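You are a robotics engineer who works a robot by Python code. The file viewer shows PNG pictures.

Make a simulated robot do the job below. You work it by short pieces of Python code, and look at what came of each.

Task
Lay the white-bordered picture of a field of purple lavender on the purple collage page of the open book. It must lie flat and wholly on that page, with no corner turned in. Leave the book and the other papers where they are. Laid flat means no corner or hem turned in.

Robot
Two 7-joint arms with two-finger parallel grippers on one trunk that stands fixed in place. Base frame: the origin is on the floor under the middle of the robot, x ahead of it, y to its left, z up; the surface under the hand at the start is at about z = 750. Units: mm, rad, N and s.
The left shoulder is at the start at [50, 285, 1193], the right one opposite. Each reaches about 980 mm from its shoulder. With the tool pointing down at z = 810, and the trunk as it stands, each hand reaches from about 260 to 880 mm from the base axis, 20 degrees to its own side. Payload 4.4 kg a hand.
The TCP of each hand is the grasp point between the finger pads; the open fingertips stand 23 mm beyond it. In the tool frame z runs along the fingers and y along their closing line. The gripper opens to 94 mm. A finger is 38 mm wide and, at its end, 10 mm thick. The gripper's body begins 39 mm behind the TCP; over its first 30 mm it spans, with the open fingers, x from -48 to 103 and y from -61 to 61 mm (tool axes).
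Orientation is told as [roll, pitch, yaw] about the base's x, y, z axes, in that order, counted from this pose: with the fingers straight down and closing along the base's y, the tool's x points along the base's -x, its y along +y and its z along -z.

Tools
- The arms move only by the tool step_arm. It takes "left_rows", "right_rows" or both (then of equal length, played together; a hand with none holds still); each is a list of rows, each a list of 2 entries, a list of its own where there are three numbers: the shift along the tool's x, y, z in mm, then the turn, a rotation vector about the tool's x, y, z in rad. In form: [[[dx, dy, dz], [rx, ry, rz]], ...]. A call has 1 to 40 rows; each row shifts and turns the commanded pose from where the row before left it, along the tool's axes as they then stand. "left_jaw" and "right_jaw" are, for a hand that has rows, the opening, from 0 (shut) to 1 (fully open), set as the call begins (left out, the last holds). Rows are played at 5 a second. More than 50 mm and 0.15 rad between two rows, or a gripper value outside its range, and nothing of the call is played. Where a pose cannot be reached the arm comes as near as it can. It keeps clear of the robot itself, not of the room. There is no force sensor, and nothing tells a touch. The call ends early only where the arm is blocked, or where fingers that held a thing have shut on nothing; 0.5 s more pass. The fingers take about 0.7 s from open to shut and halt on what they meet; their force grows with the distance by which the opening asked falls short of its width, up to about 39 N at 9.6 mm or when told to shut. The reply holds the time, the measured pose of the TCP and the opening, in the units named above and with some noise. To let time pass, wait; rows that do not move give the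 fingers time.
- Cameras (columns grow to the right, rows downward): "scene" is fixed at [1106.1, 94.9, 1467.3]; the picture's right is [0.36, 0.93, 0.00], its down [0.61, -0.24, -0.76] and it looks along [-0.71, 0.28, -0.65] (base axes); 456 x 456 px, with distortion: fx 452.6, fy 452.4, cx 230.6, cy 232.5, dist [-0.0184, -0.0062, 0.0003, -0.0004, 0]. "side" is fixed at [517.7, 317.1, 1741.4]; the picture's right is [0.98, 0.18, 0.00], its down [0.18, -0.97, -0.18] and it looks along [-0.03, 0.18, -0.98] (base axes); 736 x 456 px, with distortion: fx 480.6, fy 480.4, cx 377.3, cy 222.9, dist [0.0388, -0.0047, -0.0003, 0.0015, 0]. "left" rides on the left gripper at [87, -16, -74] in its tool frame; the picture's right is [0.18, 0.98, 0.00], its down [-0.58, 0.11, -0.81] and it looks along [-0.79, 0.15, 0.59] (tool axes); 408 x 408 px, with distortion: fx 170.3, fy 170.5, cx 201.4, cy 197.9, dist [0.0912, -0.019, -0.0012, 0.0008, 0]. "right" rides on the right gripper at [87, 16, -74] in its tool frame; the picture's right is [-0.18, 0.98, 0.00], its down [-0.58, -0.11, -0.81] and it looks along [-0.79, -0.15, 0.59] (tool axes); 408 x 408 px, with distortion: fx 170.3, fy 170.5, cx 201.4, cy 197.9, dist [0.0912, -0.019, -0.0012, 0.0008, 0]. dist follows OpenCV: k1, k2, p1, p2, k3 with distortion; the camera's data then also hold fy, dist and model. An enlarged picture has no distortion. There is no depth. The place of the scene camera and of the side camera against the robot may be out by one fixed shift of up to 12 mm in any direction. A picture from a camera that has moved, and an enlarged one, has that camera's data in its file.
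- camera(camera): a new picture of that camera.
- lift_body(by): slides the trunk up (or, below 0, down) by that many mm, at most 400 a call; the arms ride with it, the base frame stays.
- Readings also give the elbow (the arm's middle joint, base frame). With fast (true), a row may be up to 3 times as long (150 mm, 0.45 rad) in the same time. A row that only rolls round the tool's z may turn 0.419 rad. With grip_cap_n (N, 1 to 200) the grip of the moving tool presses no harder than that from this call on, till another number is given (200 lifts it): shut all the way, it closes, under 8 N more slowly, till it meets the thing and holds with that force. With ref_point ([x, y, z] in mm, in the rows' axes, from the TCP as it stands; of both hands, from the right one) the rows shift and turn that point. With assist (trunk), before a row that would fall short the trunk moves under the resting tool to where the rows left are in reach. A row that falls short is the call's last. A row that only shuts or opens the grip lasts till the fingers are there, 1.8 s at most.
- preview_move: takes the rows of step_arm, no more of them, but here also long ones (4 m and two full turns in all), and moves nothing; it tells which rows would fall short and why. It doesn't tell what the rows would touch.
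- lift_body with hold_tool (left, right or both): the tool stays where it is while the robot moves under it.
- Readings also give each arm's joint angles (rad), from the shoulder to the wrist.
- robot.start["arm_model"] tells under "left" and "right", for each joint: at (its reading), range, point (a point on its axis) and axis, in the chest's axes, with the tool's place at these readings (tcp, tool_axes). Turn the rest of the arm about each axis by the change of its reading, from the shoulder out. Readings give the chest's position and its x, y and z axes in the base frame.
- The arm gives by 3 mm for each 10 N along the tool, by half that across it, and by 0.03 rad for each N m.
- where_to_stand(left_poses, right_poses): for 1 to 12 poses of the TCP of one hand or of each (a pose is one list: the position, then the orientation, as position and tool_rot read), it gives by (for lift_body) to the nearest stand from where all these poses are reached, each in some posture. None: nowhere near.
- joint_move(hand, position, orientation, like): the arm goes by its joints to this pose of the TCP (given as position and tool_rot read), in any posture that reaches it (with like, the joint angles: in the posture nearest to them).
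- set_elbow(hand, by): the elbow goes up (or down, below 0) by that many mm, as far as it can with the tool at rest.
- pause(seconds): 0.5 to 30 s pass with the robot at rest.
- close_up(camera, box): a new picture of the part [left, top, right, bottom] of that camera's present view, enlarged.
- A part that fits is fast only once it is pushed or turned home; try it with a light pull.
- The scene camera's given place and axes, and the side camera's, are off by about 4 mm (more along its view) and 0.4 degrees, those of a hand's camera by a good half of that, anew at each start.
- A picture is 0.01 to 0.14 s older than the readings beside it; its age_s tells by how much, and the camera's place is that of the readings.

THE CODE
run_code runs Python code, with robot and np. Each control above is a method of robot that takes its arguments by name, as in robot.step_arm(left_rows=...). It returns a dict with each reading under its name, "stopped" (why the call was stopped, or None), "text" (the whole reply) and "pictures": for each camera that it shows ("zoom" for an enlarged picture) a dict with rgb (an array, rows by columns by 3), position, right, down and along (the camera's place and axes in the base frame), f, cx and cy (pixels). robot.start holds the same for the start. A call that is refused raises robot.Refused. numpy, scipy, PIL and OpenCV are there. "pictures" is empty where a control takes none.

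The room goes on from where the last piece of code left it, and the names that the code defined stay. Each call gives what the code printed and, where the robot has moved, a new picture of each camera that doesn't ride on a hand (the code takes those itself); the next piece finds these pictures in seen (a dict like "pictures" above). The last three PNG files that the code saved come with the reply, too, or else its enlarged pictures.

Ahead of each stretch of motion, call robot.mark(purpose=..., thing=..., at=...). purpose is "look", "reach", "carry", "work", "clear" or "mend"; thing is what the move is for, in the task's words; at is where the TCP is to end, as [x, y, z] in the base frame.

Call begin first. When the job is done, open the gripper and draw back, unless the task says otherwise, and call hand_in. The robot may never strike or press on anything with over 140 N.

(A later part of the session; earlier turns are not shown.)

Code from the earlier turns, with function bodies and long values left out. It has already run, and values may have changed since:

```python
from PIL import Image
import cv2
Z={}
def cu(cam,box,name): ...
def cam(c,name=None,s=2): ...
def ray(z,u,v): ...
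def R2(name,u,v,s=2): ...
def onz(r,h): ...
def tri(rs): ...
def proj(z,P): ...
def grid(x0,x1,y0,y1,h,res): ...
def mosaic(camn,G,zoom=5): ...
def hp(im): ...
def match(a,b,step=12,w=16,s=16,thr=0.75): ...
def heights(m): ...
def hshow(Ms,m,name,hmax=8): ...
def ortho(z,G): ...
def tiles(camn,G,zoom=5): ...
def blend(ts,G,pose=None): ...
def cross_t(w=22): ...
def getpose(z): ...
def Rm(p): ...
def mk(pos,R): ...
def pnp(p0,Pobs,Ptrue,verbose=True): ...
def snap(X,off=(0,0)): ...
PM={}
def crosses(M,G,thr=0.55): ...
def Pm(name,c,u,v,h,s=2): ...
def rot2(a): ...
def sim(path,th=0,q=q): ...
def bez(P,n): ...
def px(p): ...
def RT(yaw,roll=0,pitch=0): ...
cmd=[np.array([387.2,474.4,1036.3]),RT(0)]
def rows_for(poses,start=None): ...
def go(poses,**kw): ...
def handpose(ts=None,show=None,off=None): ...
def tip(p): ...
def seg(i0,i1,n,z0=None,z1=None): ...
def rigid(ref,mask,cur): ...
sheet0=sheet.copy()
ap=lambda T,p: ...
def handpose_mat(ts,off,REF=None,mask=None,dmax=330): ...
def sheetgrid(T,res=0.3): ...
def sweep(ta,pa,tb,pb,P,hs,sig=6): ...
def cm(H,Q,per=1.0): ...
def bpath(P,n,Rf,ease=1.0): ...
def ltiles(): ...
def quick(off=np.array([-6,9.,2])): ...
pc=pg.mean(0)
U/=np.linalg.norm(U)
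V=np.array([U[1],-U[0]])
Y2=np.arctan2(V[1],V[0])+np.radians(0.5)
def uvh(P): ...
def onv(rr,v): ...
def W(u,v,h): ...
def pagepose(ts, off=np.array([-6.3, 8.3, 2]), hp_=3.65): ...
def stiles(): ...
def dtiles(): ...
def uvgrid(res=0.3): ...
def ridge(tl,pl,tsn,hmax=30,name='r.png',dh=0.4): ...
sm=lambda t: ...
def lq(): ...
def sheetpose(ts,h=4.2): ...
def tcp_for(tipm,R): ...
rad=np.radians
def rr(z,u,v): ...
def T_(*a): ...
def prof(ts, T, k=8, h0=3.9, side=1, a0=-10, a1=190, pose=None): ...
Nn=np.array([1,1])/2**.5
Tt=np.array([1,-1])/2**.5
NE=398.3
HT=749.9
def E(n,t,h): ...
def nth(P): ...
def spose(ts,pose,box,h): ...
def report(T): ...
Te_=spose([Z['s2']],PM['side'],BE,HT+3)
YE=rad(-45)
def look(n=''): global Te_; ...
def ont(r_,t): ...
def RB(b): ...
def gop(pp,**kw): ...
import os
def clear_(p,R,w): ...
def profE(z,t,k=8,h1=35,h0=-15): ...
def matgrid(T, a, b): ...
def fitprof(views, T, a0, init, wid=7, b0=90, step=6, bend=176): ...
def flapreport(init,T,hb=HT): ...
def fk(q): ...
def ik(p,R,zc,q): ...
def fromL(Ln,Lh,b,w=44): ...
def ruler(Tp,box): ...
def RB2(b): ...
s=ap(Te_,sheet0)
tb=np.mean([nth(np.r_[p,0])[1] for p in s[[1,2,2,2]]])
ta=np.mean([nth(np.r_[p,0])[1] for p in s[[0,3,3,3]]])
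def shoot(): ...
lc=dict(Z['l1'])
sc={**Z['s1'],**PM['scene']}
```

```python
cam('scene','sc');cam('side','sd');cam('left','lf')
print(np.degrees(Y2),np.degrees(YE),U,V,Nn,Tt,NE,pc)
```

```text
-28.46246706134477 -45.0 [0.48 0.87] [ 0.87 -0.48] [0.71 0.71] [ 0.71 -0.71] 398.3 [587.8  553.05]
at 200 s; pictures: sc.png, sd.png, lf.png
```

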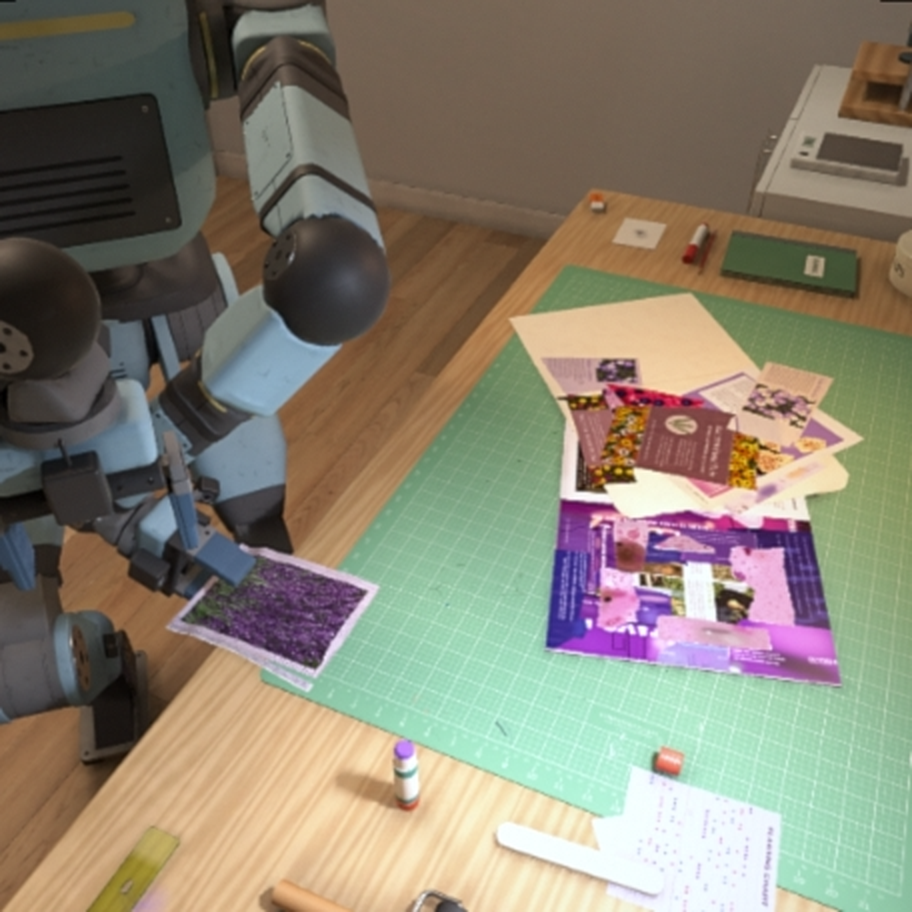

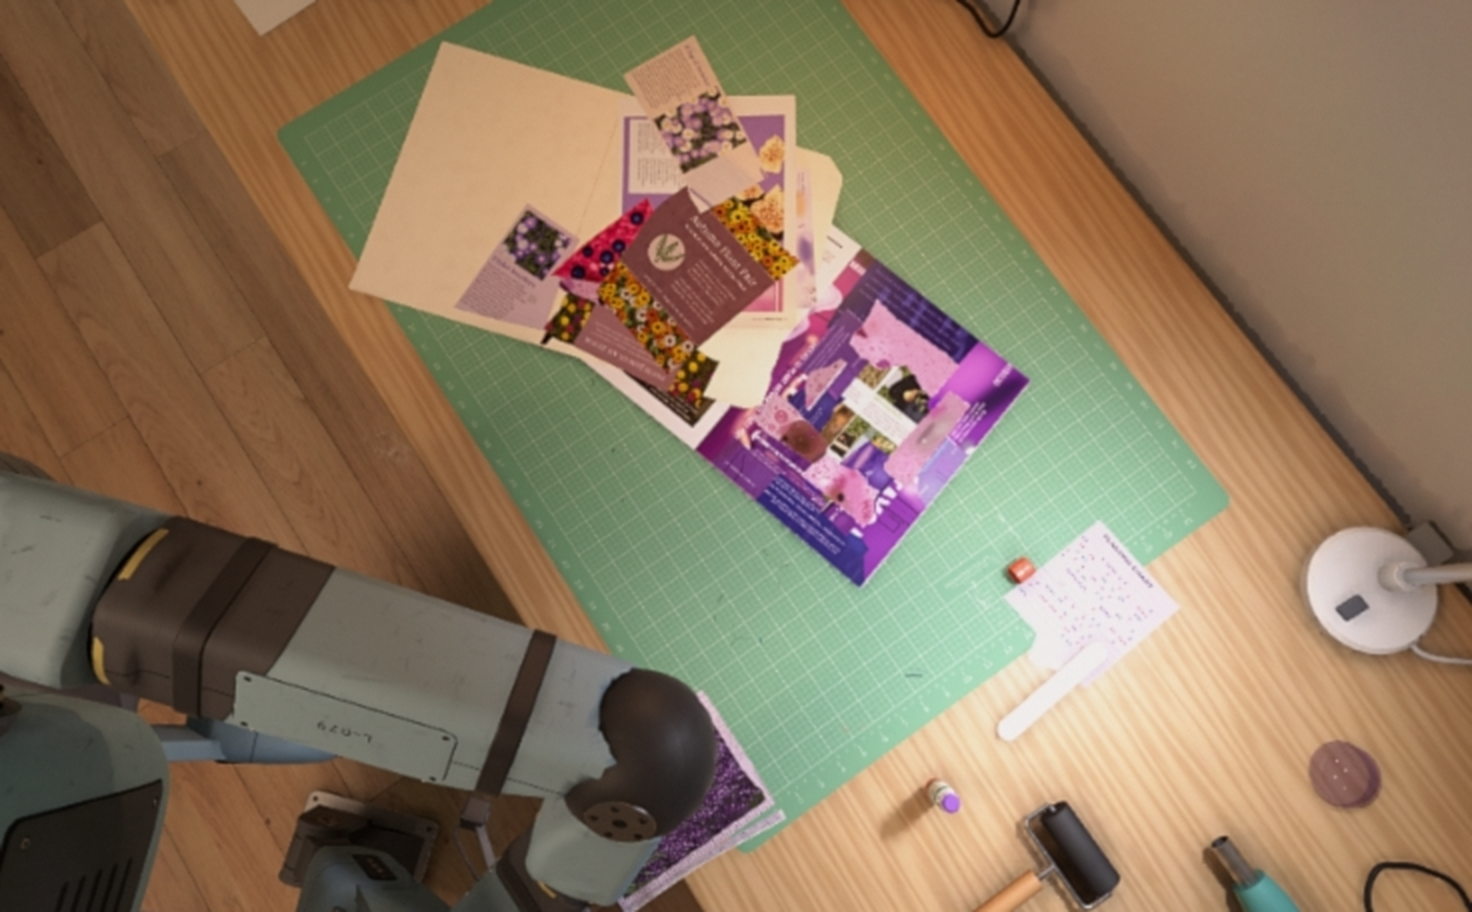

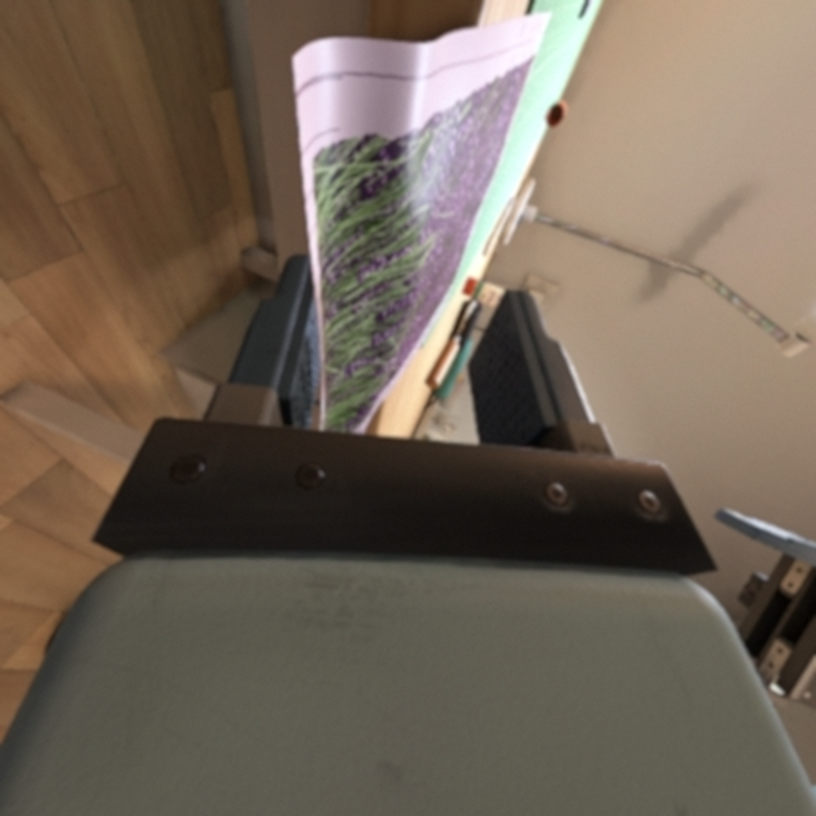

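```python
Rg=RB2(23)
tg=E(-47,229,-8.5)
robot.mark(purpose='reach',thing='white-bordered lavender picture',at=tcp_for(tg,Rg).tolist())
p0=E(-18,229,3)
pp=bpath([p0,E(-28,229,2),E(-42,229,-4),tg],5,lambda t:Rg)
r=gop(pp,left_jaw=0.42)
cam('left','lf');cu('scene',[70,250,200,360],'s1')
```

```text
cmd [395.16  76.32 750.39] meas [396.4, 76.3, 751.4] [1.174, 0.002, -0.759] 41.2 stopped None t 201.7 chest [0.1, -0.9, 1194.0]
s1 (456, 456, 3) 1580.7 562.7 -26.1
at 202 s; pictures: scene, side, lf.png, s1.png
```

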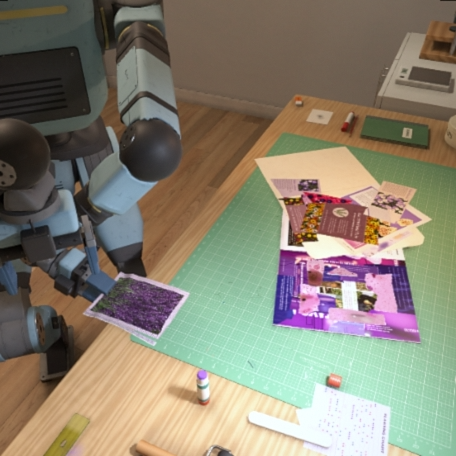

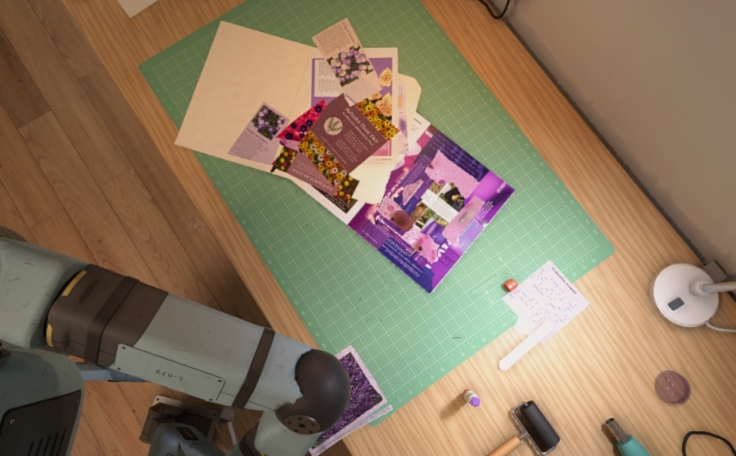

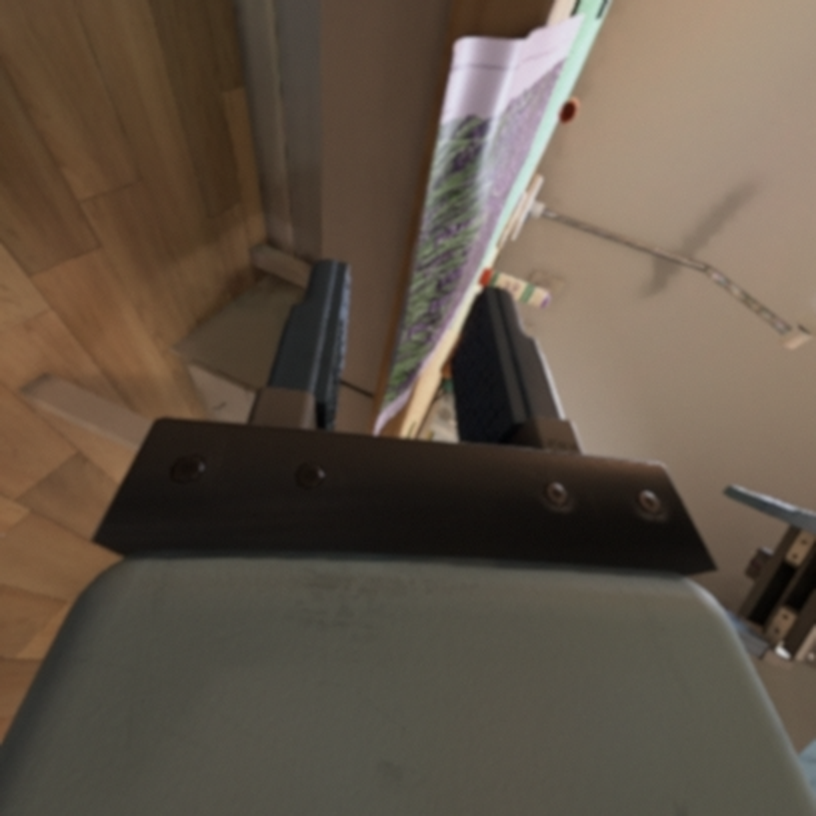

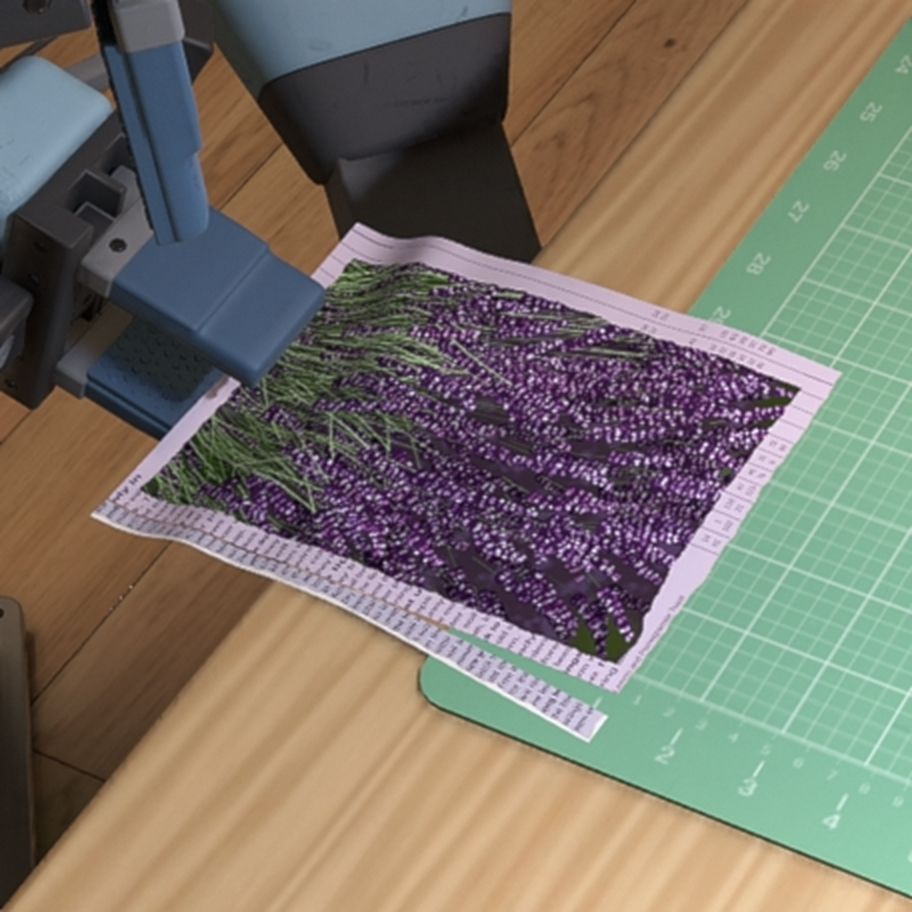

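```python
zs={**Z['s1'],**PM['scene']};zl=Z['lf']
a=rr(zs,92,516);b=rr(zs,358,223)
nS=np.cross(a[1],b[1]);nS/=np.linalg.norm(nS)
for px in [(456,39),(443,118),(425,215),(408,300),(390,370),(375,432)]:
    o,d=rr(zl,*px);o=np.array(o)-[-0.6,5.2,0]
    s=((np.array(a[0])-o)@nS)/(d@nS);P=o+s*d
    print(px,nth(P),'tool rel tip',Rg.T@(P-tg))
```

```text
(456, 39) [-64.07 155.4   -7.31] tool rel tip [ 74.02  -4.81 -14.4 ]
(443, 118) [-63.67 165.36  -6.61] tool rel tip [ 64.06  -4.12 -14.55]
(425, 215) [-63.28 182.86  -5.79] tool rel tip [ 46.55  -3.39 -14.93]
(408, 300) [-62.97 206.73  -4.97] tool rel tip [ 22.68  -2.76 -15.53]
(390, 370) [-63.43 237.51  -5.13] tool rel tip [ -8.08  -3.4  -16.64]
(375, 432) [-63.78 280.53  -4.93] tool rel tip [-51.07  -3.8  -18.07]
at 202 s; pictures: none, as the robot has not moved
```

```python
r=go([(cmd[0].copy(),cmd[1])],left_jaw=0)
cam('left','lf');cu('scene',[70,250,200,360],'s1')
```

```text
cmd [395.16  76.32 750.39] meas [396.5, 76.2, 751.3] [1.174, 0.002, -0.759] 1.8 stopped None t 204.2 chest [0.2, -1.0, 1193.9]
s1 (456, 456, 3) 1580.7 562.7 -26.1
at 204 s; pictures: scene, side, lf.png, s1.png
```

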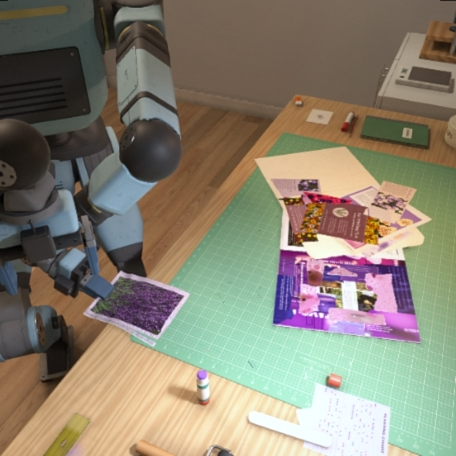

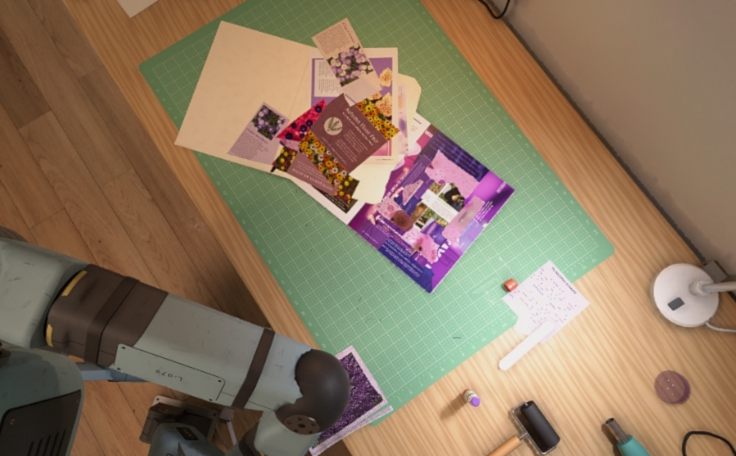

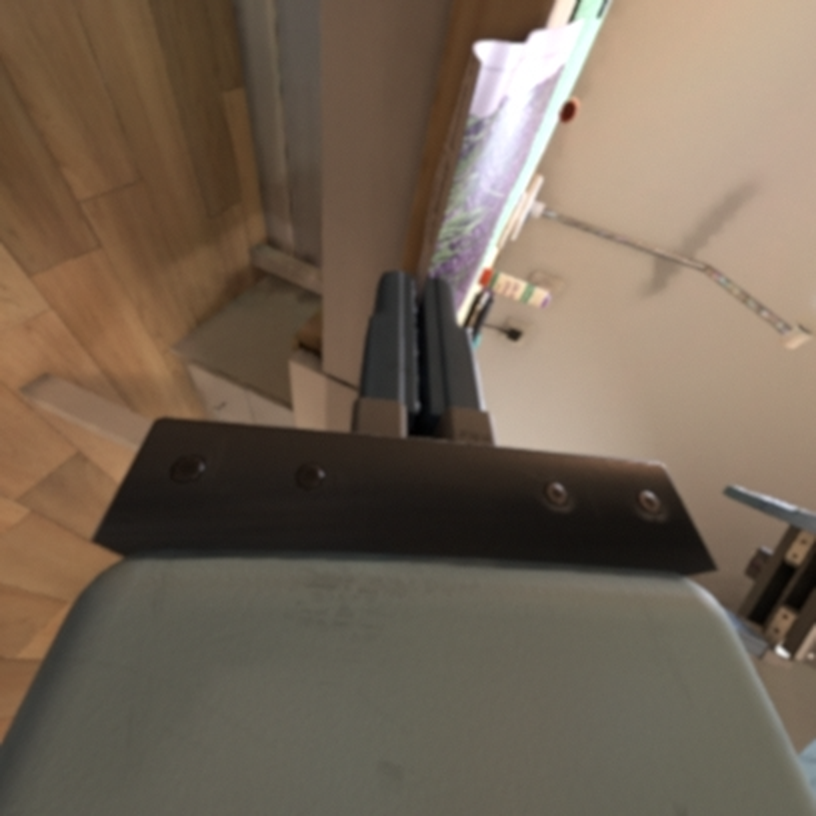

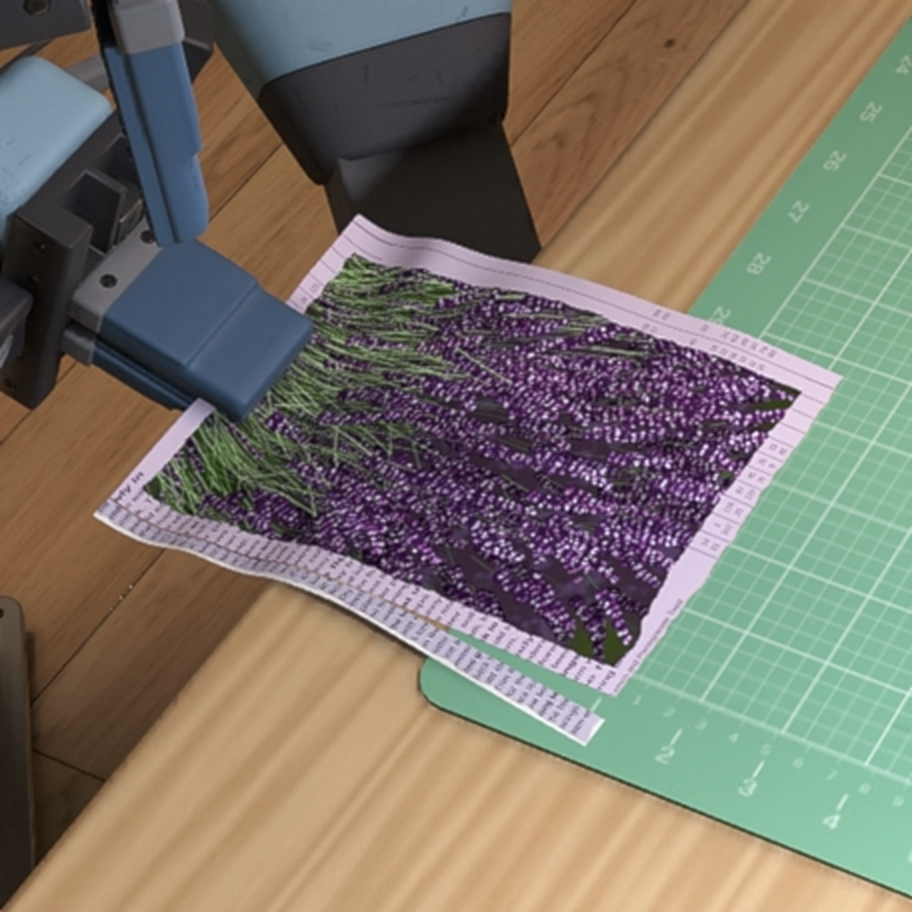

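```python
def ss(x): x=np.clip(x,0,1);return 3*x*x-2*x**3
pA=tg.copy();pB=E(-10,229,187);pC=W(15,-1,185)
yA=YE+rad(1.5)
pp=[]
for i in range(1,40):
    s1=ss(i/16);s2=ss((i-12)/27)
    p=pA+(pB-pA)*s1+(pC-pB)*s2
    b=23+(48-23)*ss(i/15)
    pp.append((p,RT(yA+(Y2-yA)*s2,rad(90-b))))
rows=rows_for([(tcp_for(p,R),R) for p,R in pp])
print(max(np.linalg.norm(r[0]) for r in rows),max(np.linalg.norm(r[1]) for r in rows))
print(robot.preview_move(left_rows=rows)['text'])
```

```text
26.62492518842851 0.043568589475710406
every row is in reach
at 204 s; pictures: scene, side
```

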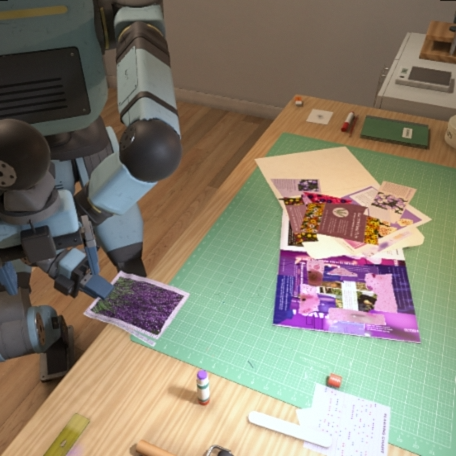

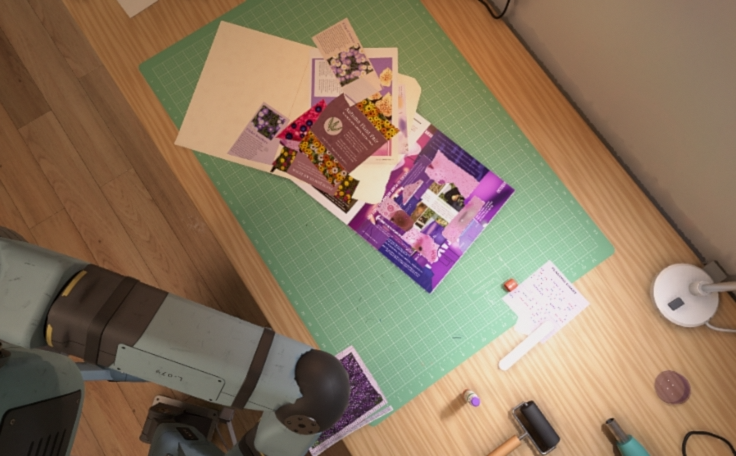

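```python
robot.mark(purpose='carry',thing='white-bordered lavender picture',at=tcp_for(*pp[-1]).tolist())
r=gop(pp)
cam('left','lf');cu('scene',[240,150,440,350],'s1');cu('side',[330,110,540,310],'s2')
```

```text
cmd [586.25 558.33 954.09] meas [585.2, 558.3, 955.8] [0.733, 0.004, -0.492] 1.8 stopped None t 212.4 chest [0.2, -1.0, 1193.8]
s1 (456, 456, 3) 1025.2 -21.3 188.0
s2 (454, 736, 3) 1093.3 237.7 256.3
at 213 s; pictures: scene, side, lf.png, s1.png, s2.png
```

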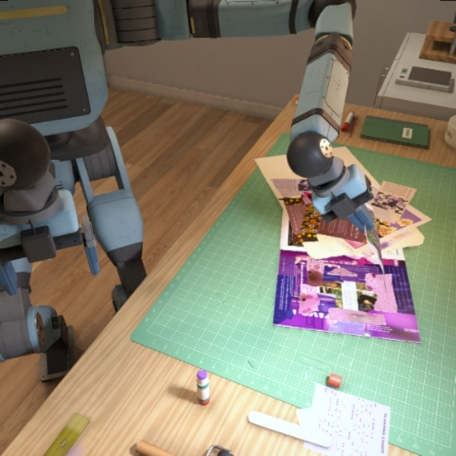

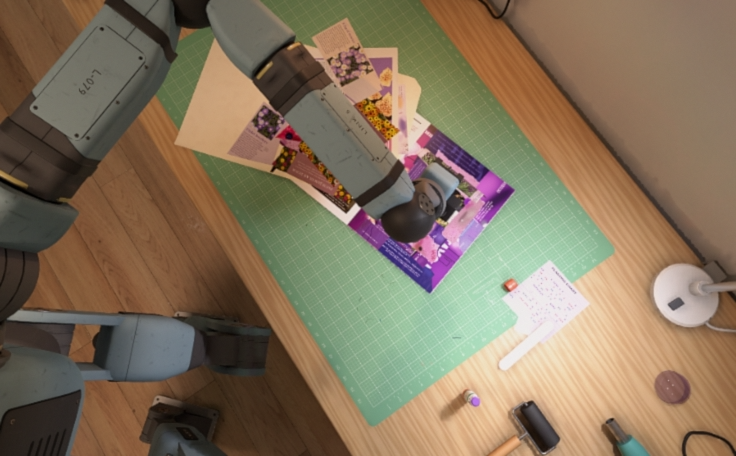

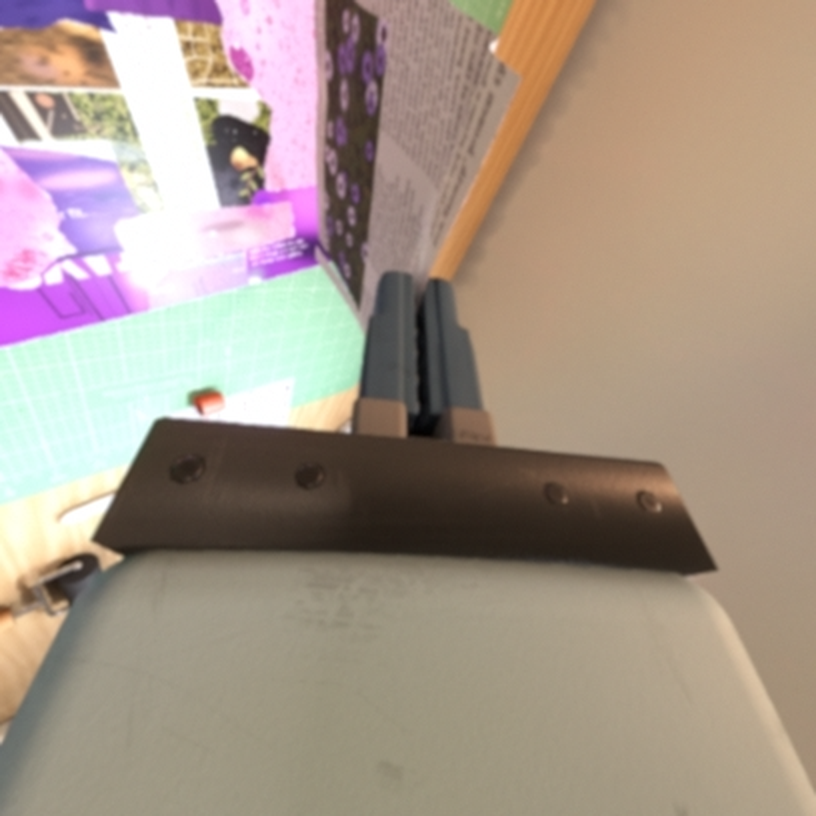

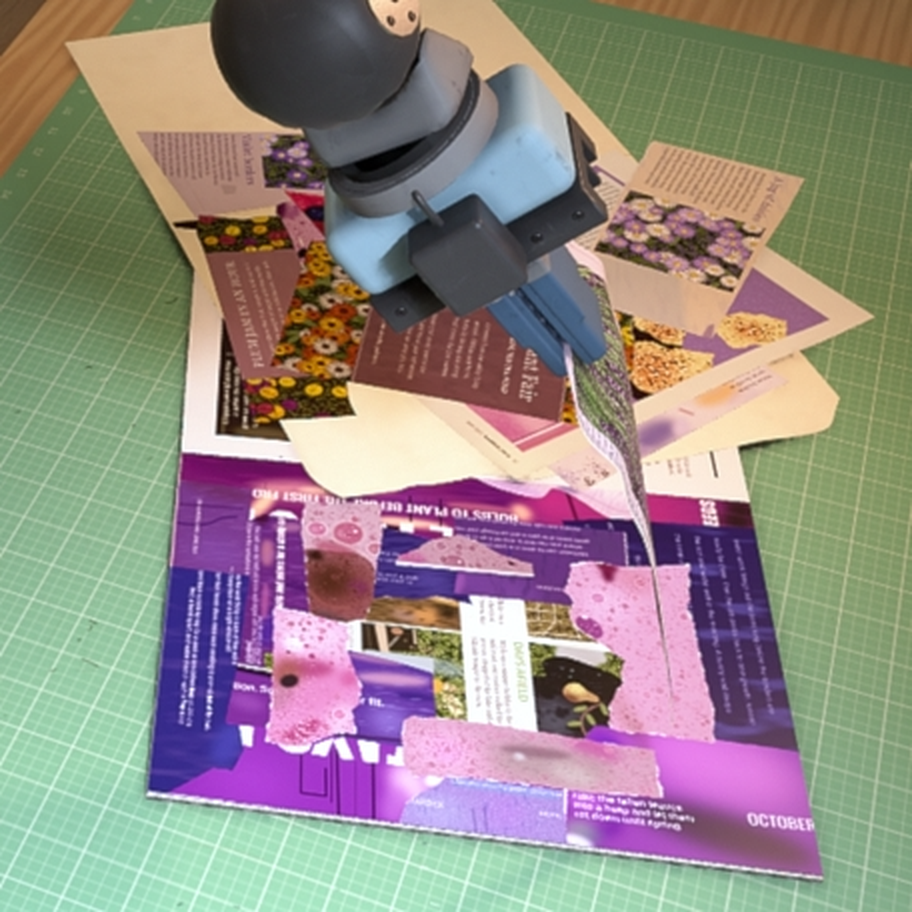

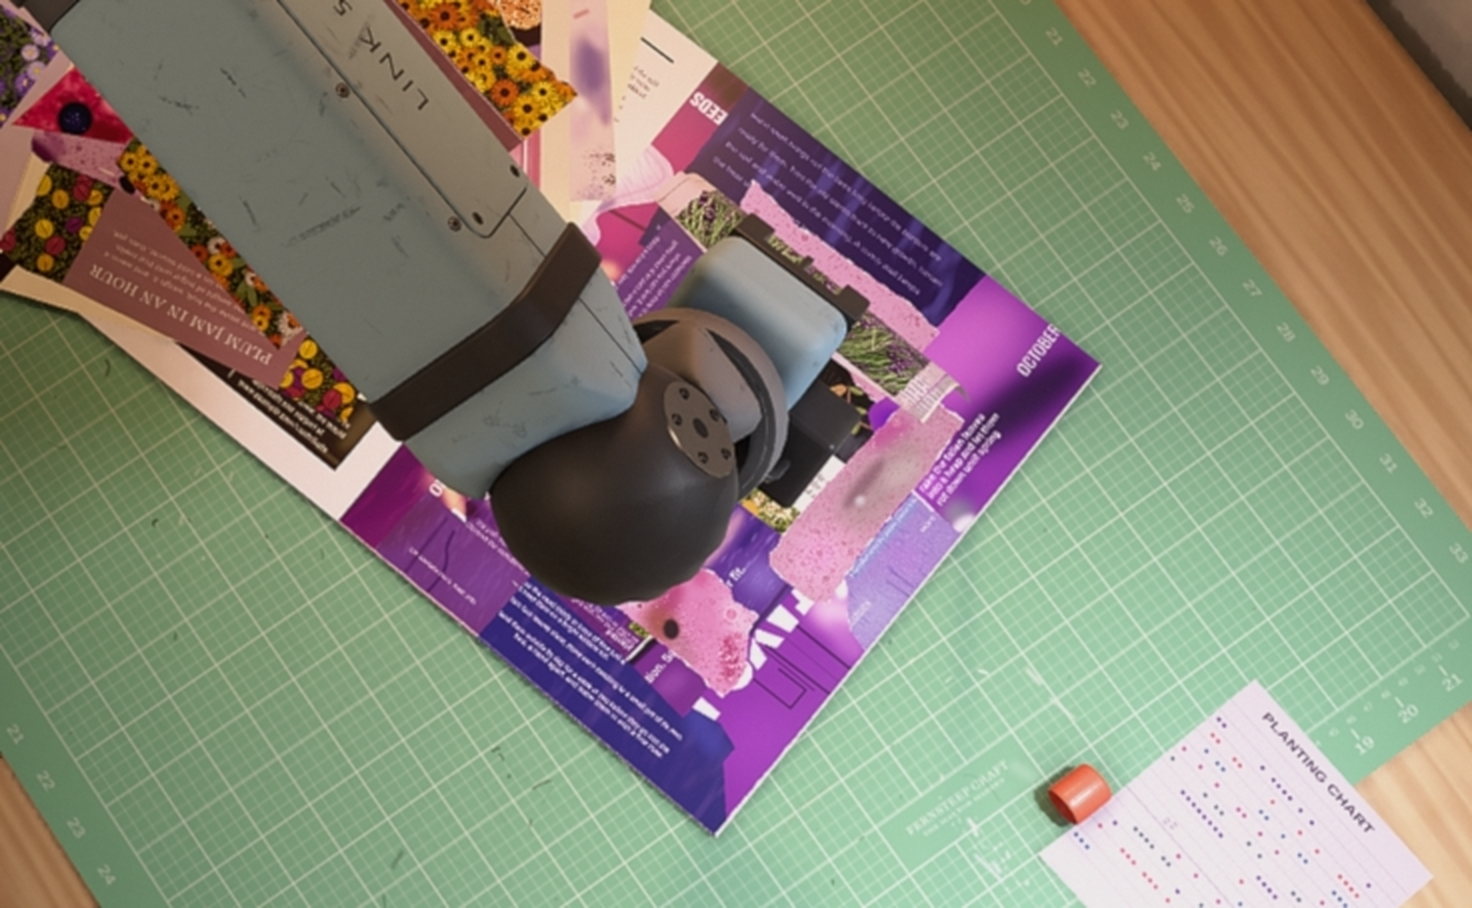

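```python
zs={**Z['s1'],**PM['scene']};zl={**Z['lf']};zl['position']=np.array(zl['position'])-[-0.6,5.2,0]
P=tri([rr(zs,675,703),rr(zl,316,258)]);print(P)
P=P[0] if isinstance(P,tuple) else P
print(uvh(P))
cu('scene',[350,215,420,315],'s3');cu('left',[120,0,280,180],'l1')
print(r['text'])
```

```text
(array([682.53, 583.85, 798.37]), [2.7, 2.7])
[72.82 67.97 46.37]
s3 (456, 456, 3) 2055.5 -475.8 79.7
l1 (408, 408, 3) 421.1 207.4 451.1
t: 212.4
left_position: [585.2, 558.3, 955.8]
left_tool_rot: [0.733, 0.004, -0.492]
left_width: 1.8
left_joint angles: [1.765, 1.189, -2.103, 1.838, 0.812, -1.4, 0.342]
left_elbow: [221.0, 669.1, 1217.2]
right_position: [628.4, 29.4, 1054.6]
right_tool_rot: [0.001, -0.001, 0.0]
right_width: 93.8
right_joint angles: [1.55, 0.169, -1.484, 1.377, -1.607, 1.649, -1.936]
right_elbow: [466.9, -335.7, 1185.8]
left joints allow a turn about the tool's z of: [3.491, -2.793]
trunk travel left (down, up): [-272.0, 291.0]
chest position: [0.2, -1.0, 1193.8]
chest axes: [[1.0, 0.0, 0.0], [0.0, 1.0, 0.0], [0.0, 0.0, 1.0]]
at 213 s; pictures: s3.png, l1.png
```

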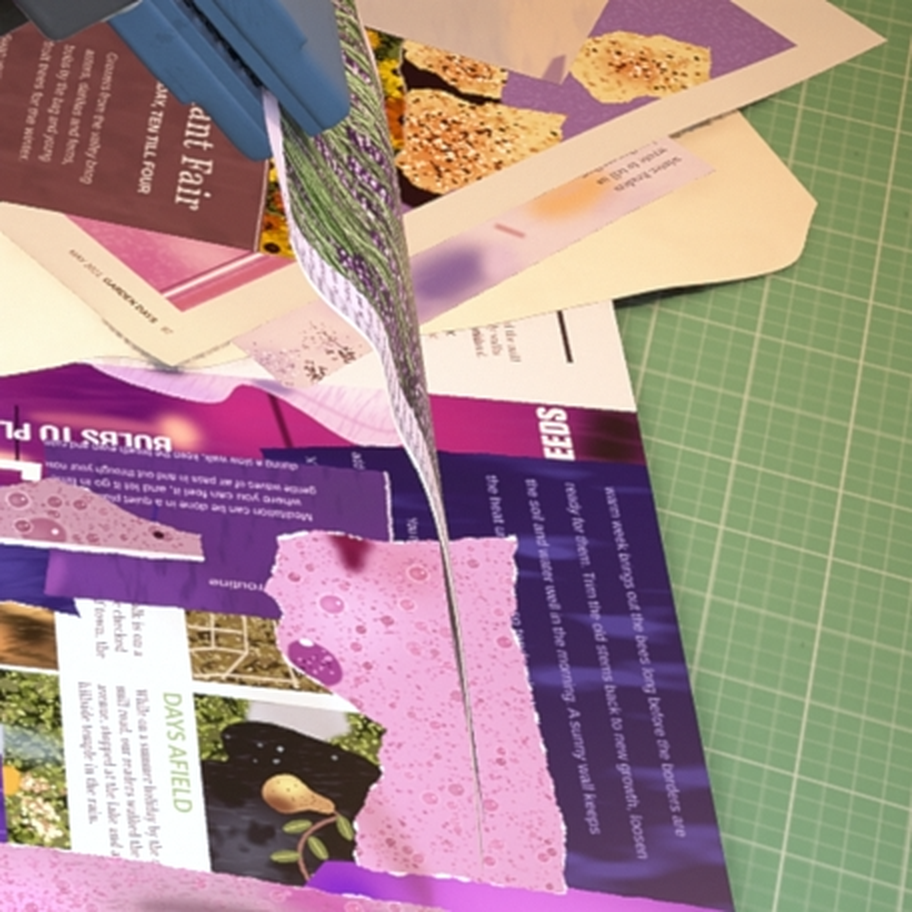

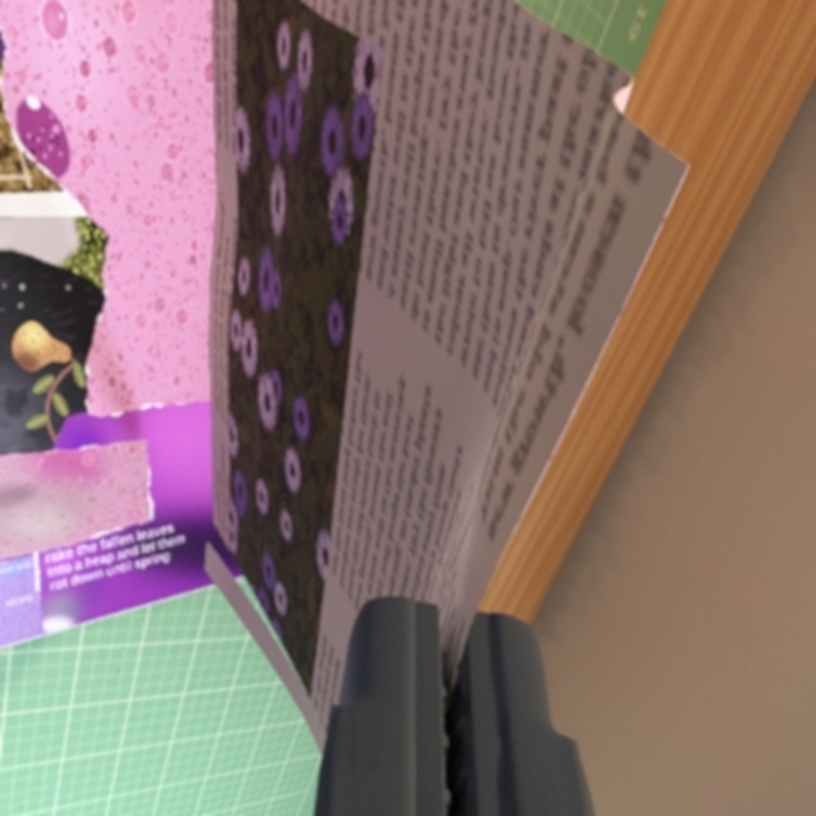

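```python
from scipy.optimize import minimize
def chain(beta,H,Lg,L=163,N=24,x0=None):
    ds=L/N
    def zs_(th): return -np.cumsum(np.sin(th))*ds
    def En(th):
        d=np.diff(np.r_[beta,th]);w=np.r_[2,np.ones(N-1)]
        z=zs_(th);zm=z+0.5*ds*np.sin(th)
        return (0.5*Lg**3*np.sum(w*d*d)/ds+np.sum(zm)*ds)/1e3
    cons=[] if H is None else [{'type':'ineq','fun':lambda th:(zs_(th)+H)/10}]
    o=minimize(En,np.full(N,beta) if x0 is None else x0,constraints=cons,method='SLSQP',options={'maxiter':500,'ftol':1e-11})
    th=o.x;return th,np.sum(np.cos(th))*ds,zs_(th)[-1],np.abs(np.diff(th)).max()/ds
for Lg in (60,70,80,90): 
    th,x,z,k=chain(rad(48),None,Lg);print(Lg,x,z,np.degrees(th[-1]),1/k)
for Lg in (65,80):
    th=None
    for H in (150,145,140,130,120,110,100,90,80,70,60,50,40,30,22):
        b=38+10*np.clip((H-22)/60,0,1)
        th,x,z,k=chain(rad(b),H,Lg,x0=th);print(Lg,H,round(b,1),round(x,1),round(np.hypot(x,H),1),round(np.degrees(th[-1]),1),round(1/k))
```

```text
60 35.72828271470706 -156.92371296134152 84.16465288909116 66.67975422230018
70 47.06385165246302 -154.26426118810724 79.74391532048872 84.36995398569971
80 57.939347916444504 -150.95632886175696 75.03465363051275 106.27860644684631
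90 67.56404404009047 -147.30511853745253 70.5703230674626 133.43078162706527
65 150 48.0 61.7 162.2 70.0 93
65 145 48.0 73.5 162.6 62.1 105
65 140 48.0 82.9 162.7 55.4 116
65 130 48.0 97.3 162.4 44.4 138
65 120 48.0 108.4 161.7 35.1 165
65 110 48.0 117.2 160.7 26.9 180
65 100 48.0 124.3 159.5 19.4 156
65 90 48.0 130.2 158.2 12.4 138
65 80 47.7 135.0 156.9 6.0 126
65 70 46.0 139.3 155.9 0.4 118
65 60 44.3 144.3 156.3 -0.0 122
65 50 42.7 148.8 156.9 -0.0 125
65 40 41.0 152.7 157.8 0.0 126
65 30 39.3 156.0 158.9 0.0 118
65 22 38.0 158.3 159.8 0.0 96
80 150 48.0 60.8 161.8 73.4 111
80 145 48.0 73.2 162.4 66.0 133
80 140 48.0 83.0 162.7 59.8 157
80 130 48.0 98.1 162.9 49.3 215
80 120 48.0 109.7 162.6 40.4 307
80 110 48.0 118.9 162.0 32.6 297
80 100 48.0 126.5 161.2 25.3 240
80 90 48.0 132.7 160.3 18.6 203
80 80 47.7 137.8 159.3 12.4 179
80 70 46.0 142.3 158.6 7.1 165
80 60 44.3 146.0 157.9 1.9 154
80 50 42.7 149.7 157.8 0.0 150
80 40 41.0 153.2 158.4 -0.0 144
80 30 39.3 156.3 159.1 -0.0 123
80 22 38.0 158.4 159.9 0.0 91
at 213 s; pictures: none, as the robot has not moved
```

```python
from scipy.interpolate import CubicSpline
uf=88
K=[(15,185-3.7),(23,168),(26,155)]+[(uf-x-pl,H) for H,x,pl in [(145,70,0),(130,98,0.5),(110,118.5,1.5),(90,132.5,2),(70,142,2.5),(50,149.5,3),(35,154.8,3),(22,158.4,3)]]
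K=np.array(K);d=np.r_[0,np.cumsum(np.linalg.norm(np.diff(K,axis=0),axis=1))];cs=CubicSpline(d,K)
pp=[]
n=24
for i in range(1,n+1):
    u,H=cs(d[-1]*(0.75*ss(i/n)+0.25*i/n));b=38+10*ss((H-22)/80)
    pp.append((W(u,-1+2*ss(i/6),H+3.7),RT(Y2,rad(90-b))))
print(np.array([uvh(p) for p,R in pp]).round(1))
rows=rows_for([(tcp_for(p,R),R) for p,R in pp])
t=robot.preview_move(left_rows=rows)['text'];print(t)
if t.startswith('every row'):
    robot.mark(purpose='carry',thing='white-bordered lavender picture',at=tcp_for(*pp[-1]).tolist())
    r=gop(pp)
    cam('left','lf');cu('scene',[250,190,430,360],'s1');cu('side',[330,110,540,310],'s2')
```

```text
[[ 16.1  -0.9 183. ]
 [ 18.2  -0.5 179.5]
 [ 21.5   0.  174.4]
 [ 24.9   0.5 167.7]
 [ 26.2   0.9 160. ]
 [ 22.4   1.  152.6]
 [ 14.5   1.  146.3]
 [  5.4   1.  141.5]
 [ -4.3   1.  137.1]
 [-13.7   1.  131.6]
 [-22.3   1.  124.3]
 [-30.3   1.  115.7]
 [-37.6   1.  106.7]
 [-44.2   1.   97.5]
 [-49.8   1.   87.9]
 [-54.5   1.   78.2]
 [-58.5   1.   68.9]
 [-62.1   1.   60. ]
 [-65.2   1.   51.8]
 [-67.9   1.   44.5]
 [-70.    1.   38. ]
 [-71.6   1.   32.6]
 [-72.7   1.   28.5]
 [-73.4   1.   25.7]]
every row is in reach
cmd [543.89 477.61 791.86] meas [543.9, 478.8, 793.5] [0.901, 0.005, -0.496] 1.8 stopped None t 217.8 chest [0.2, -1.0, 1193.8]
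s1 (456, 456, 3) 1139.1 -48.9 120.3
s2 (454, 736, 3) 1093.3 237.7 256.3
at 218 s; pictures: scene, side, lf.png, s1.png, s2.png
```

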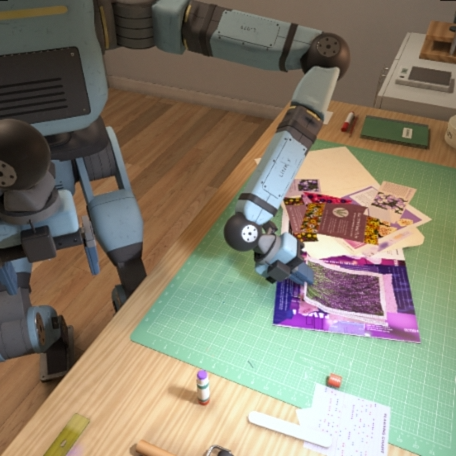

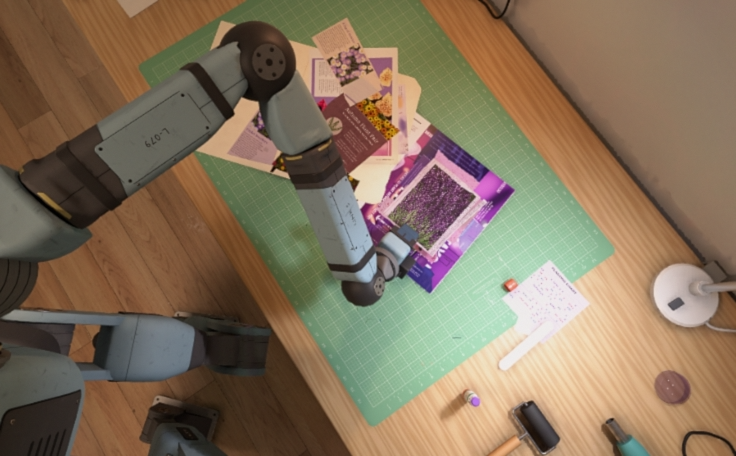

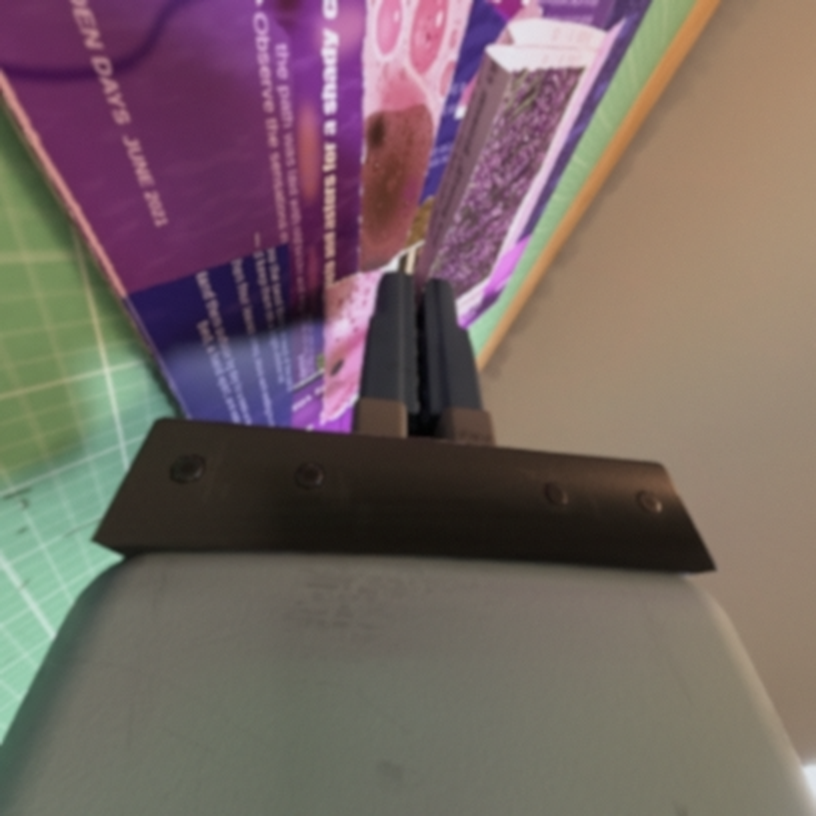

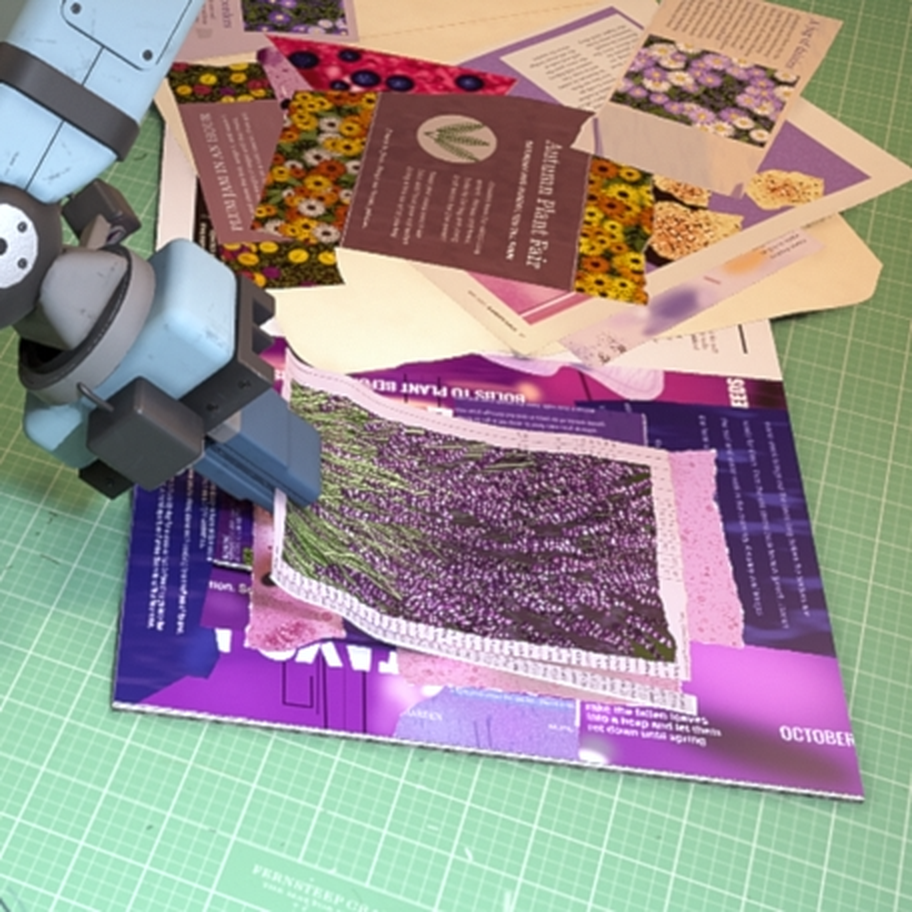

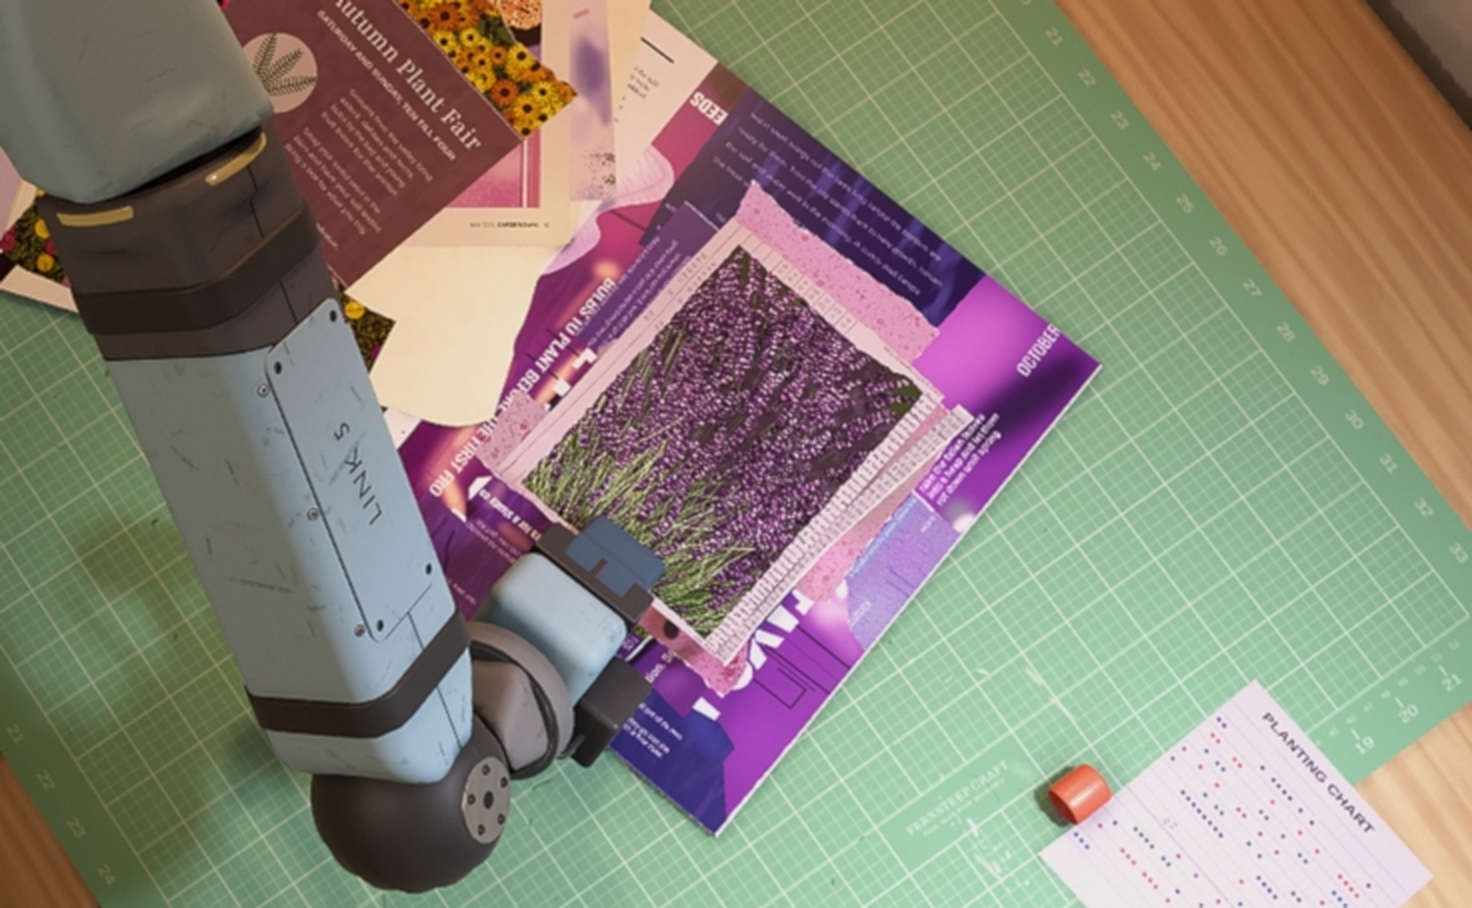

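```python
Rl=RT(Y2,rad(52))
pe=W(-125,15,85)
robot.mark(purpose='clear',thing='white-bordered lavender picture',at=tcp_for(pe,RT(Y2,rad(40))).tolist())
r=go([(cmd[0].copy(),cmd[1])],left_jaw=0.18)
pp=bpath([W(-73.4,1,25.7),W(-115,1,24),W(-130,1,35),pe],12,lambda t:RT(Y2,rad(52-12*ss((t-0.3)/0.7))))
r=gop(pp)
cam('left','lf');cu('scene',[270,205,420,355],'s1');cu('side',[330,110,540,310],'s2')
```

```text
cmd [543.89 477.61 791.86] meas [543.9, 478.6, 793.5] [0.91, 0.006, -0.496] 16.6 stopped None t 218.6 chest [0.2, -1.0, 1193.8]
cmd [532.75 428.62 854.62] meas [532.7, 429.7, 855.9] [0.696, 0.001, -0.497] 16.6 stopped None t 221.3 chest [-0.4, -0.9, 1191.5]
s1 (456, 456, 3) 1366.6 -119.2 83.7
s2 (454, 736, 3) 1093.3 237.7 256.3
at 221 s; pictures: scene, side, lf.png, s1.png, s2.png
```

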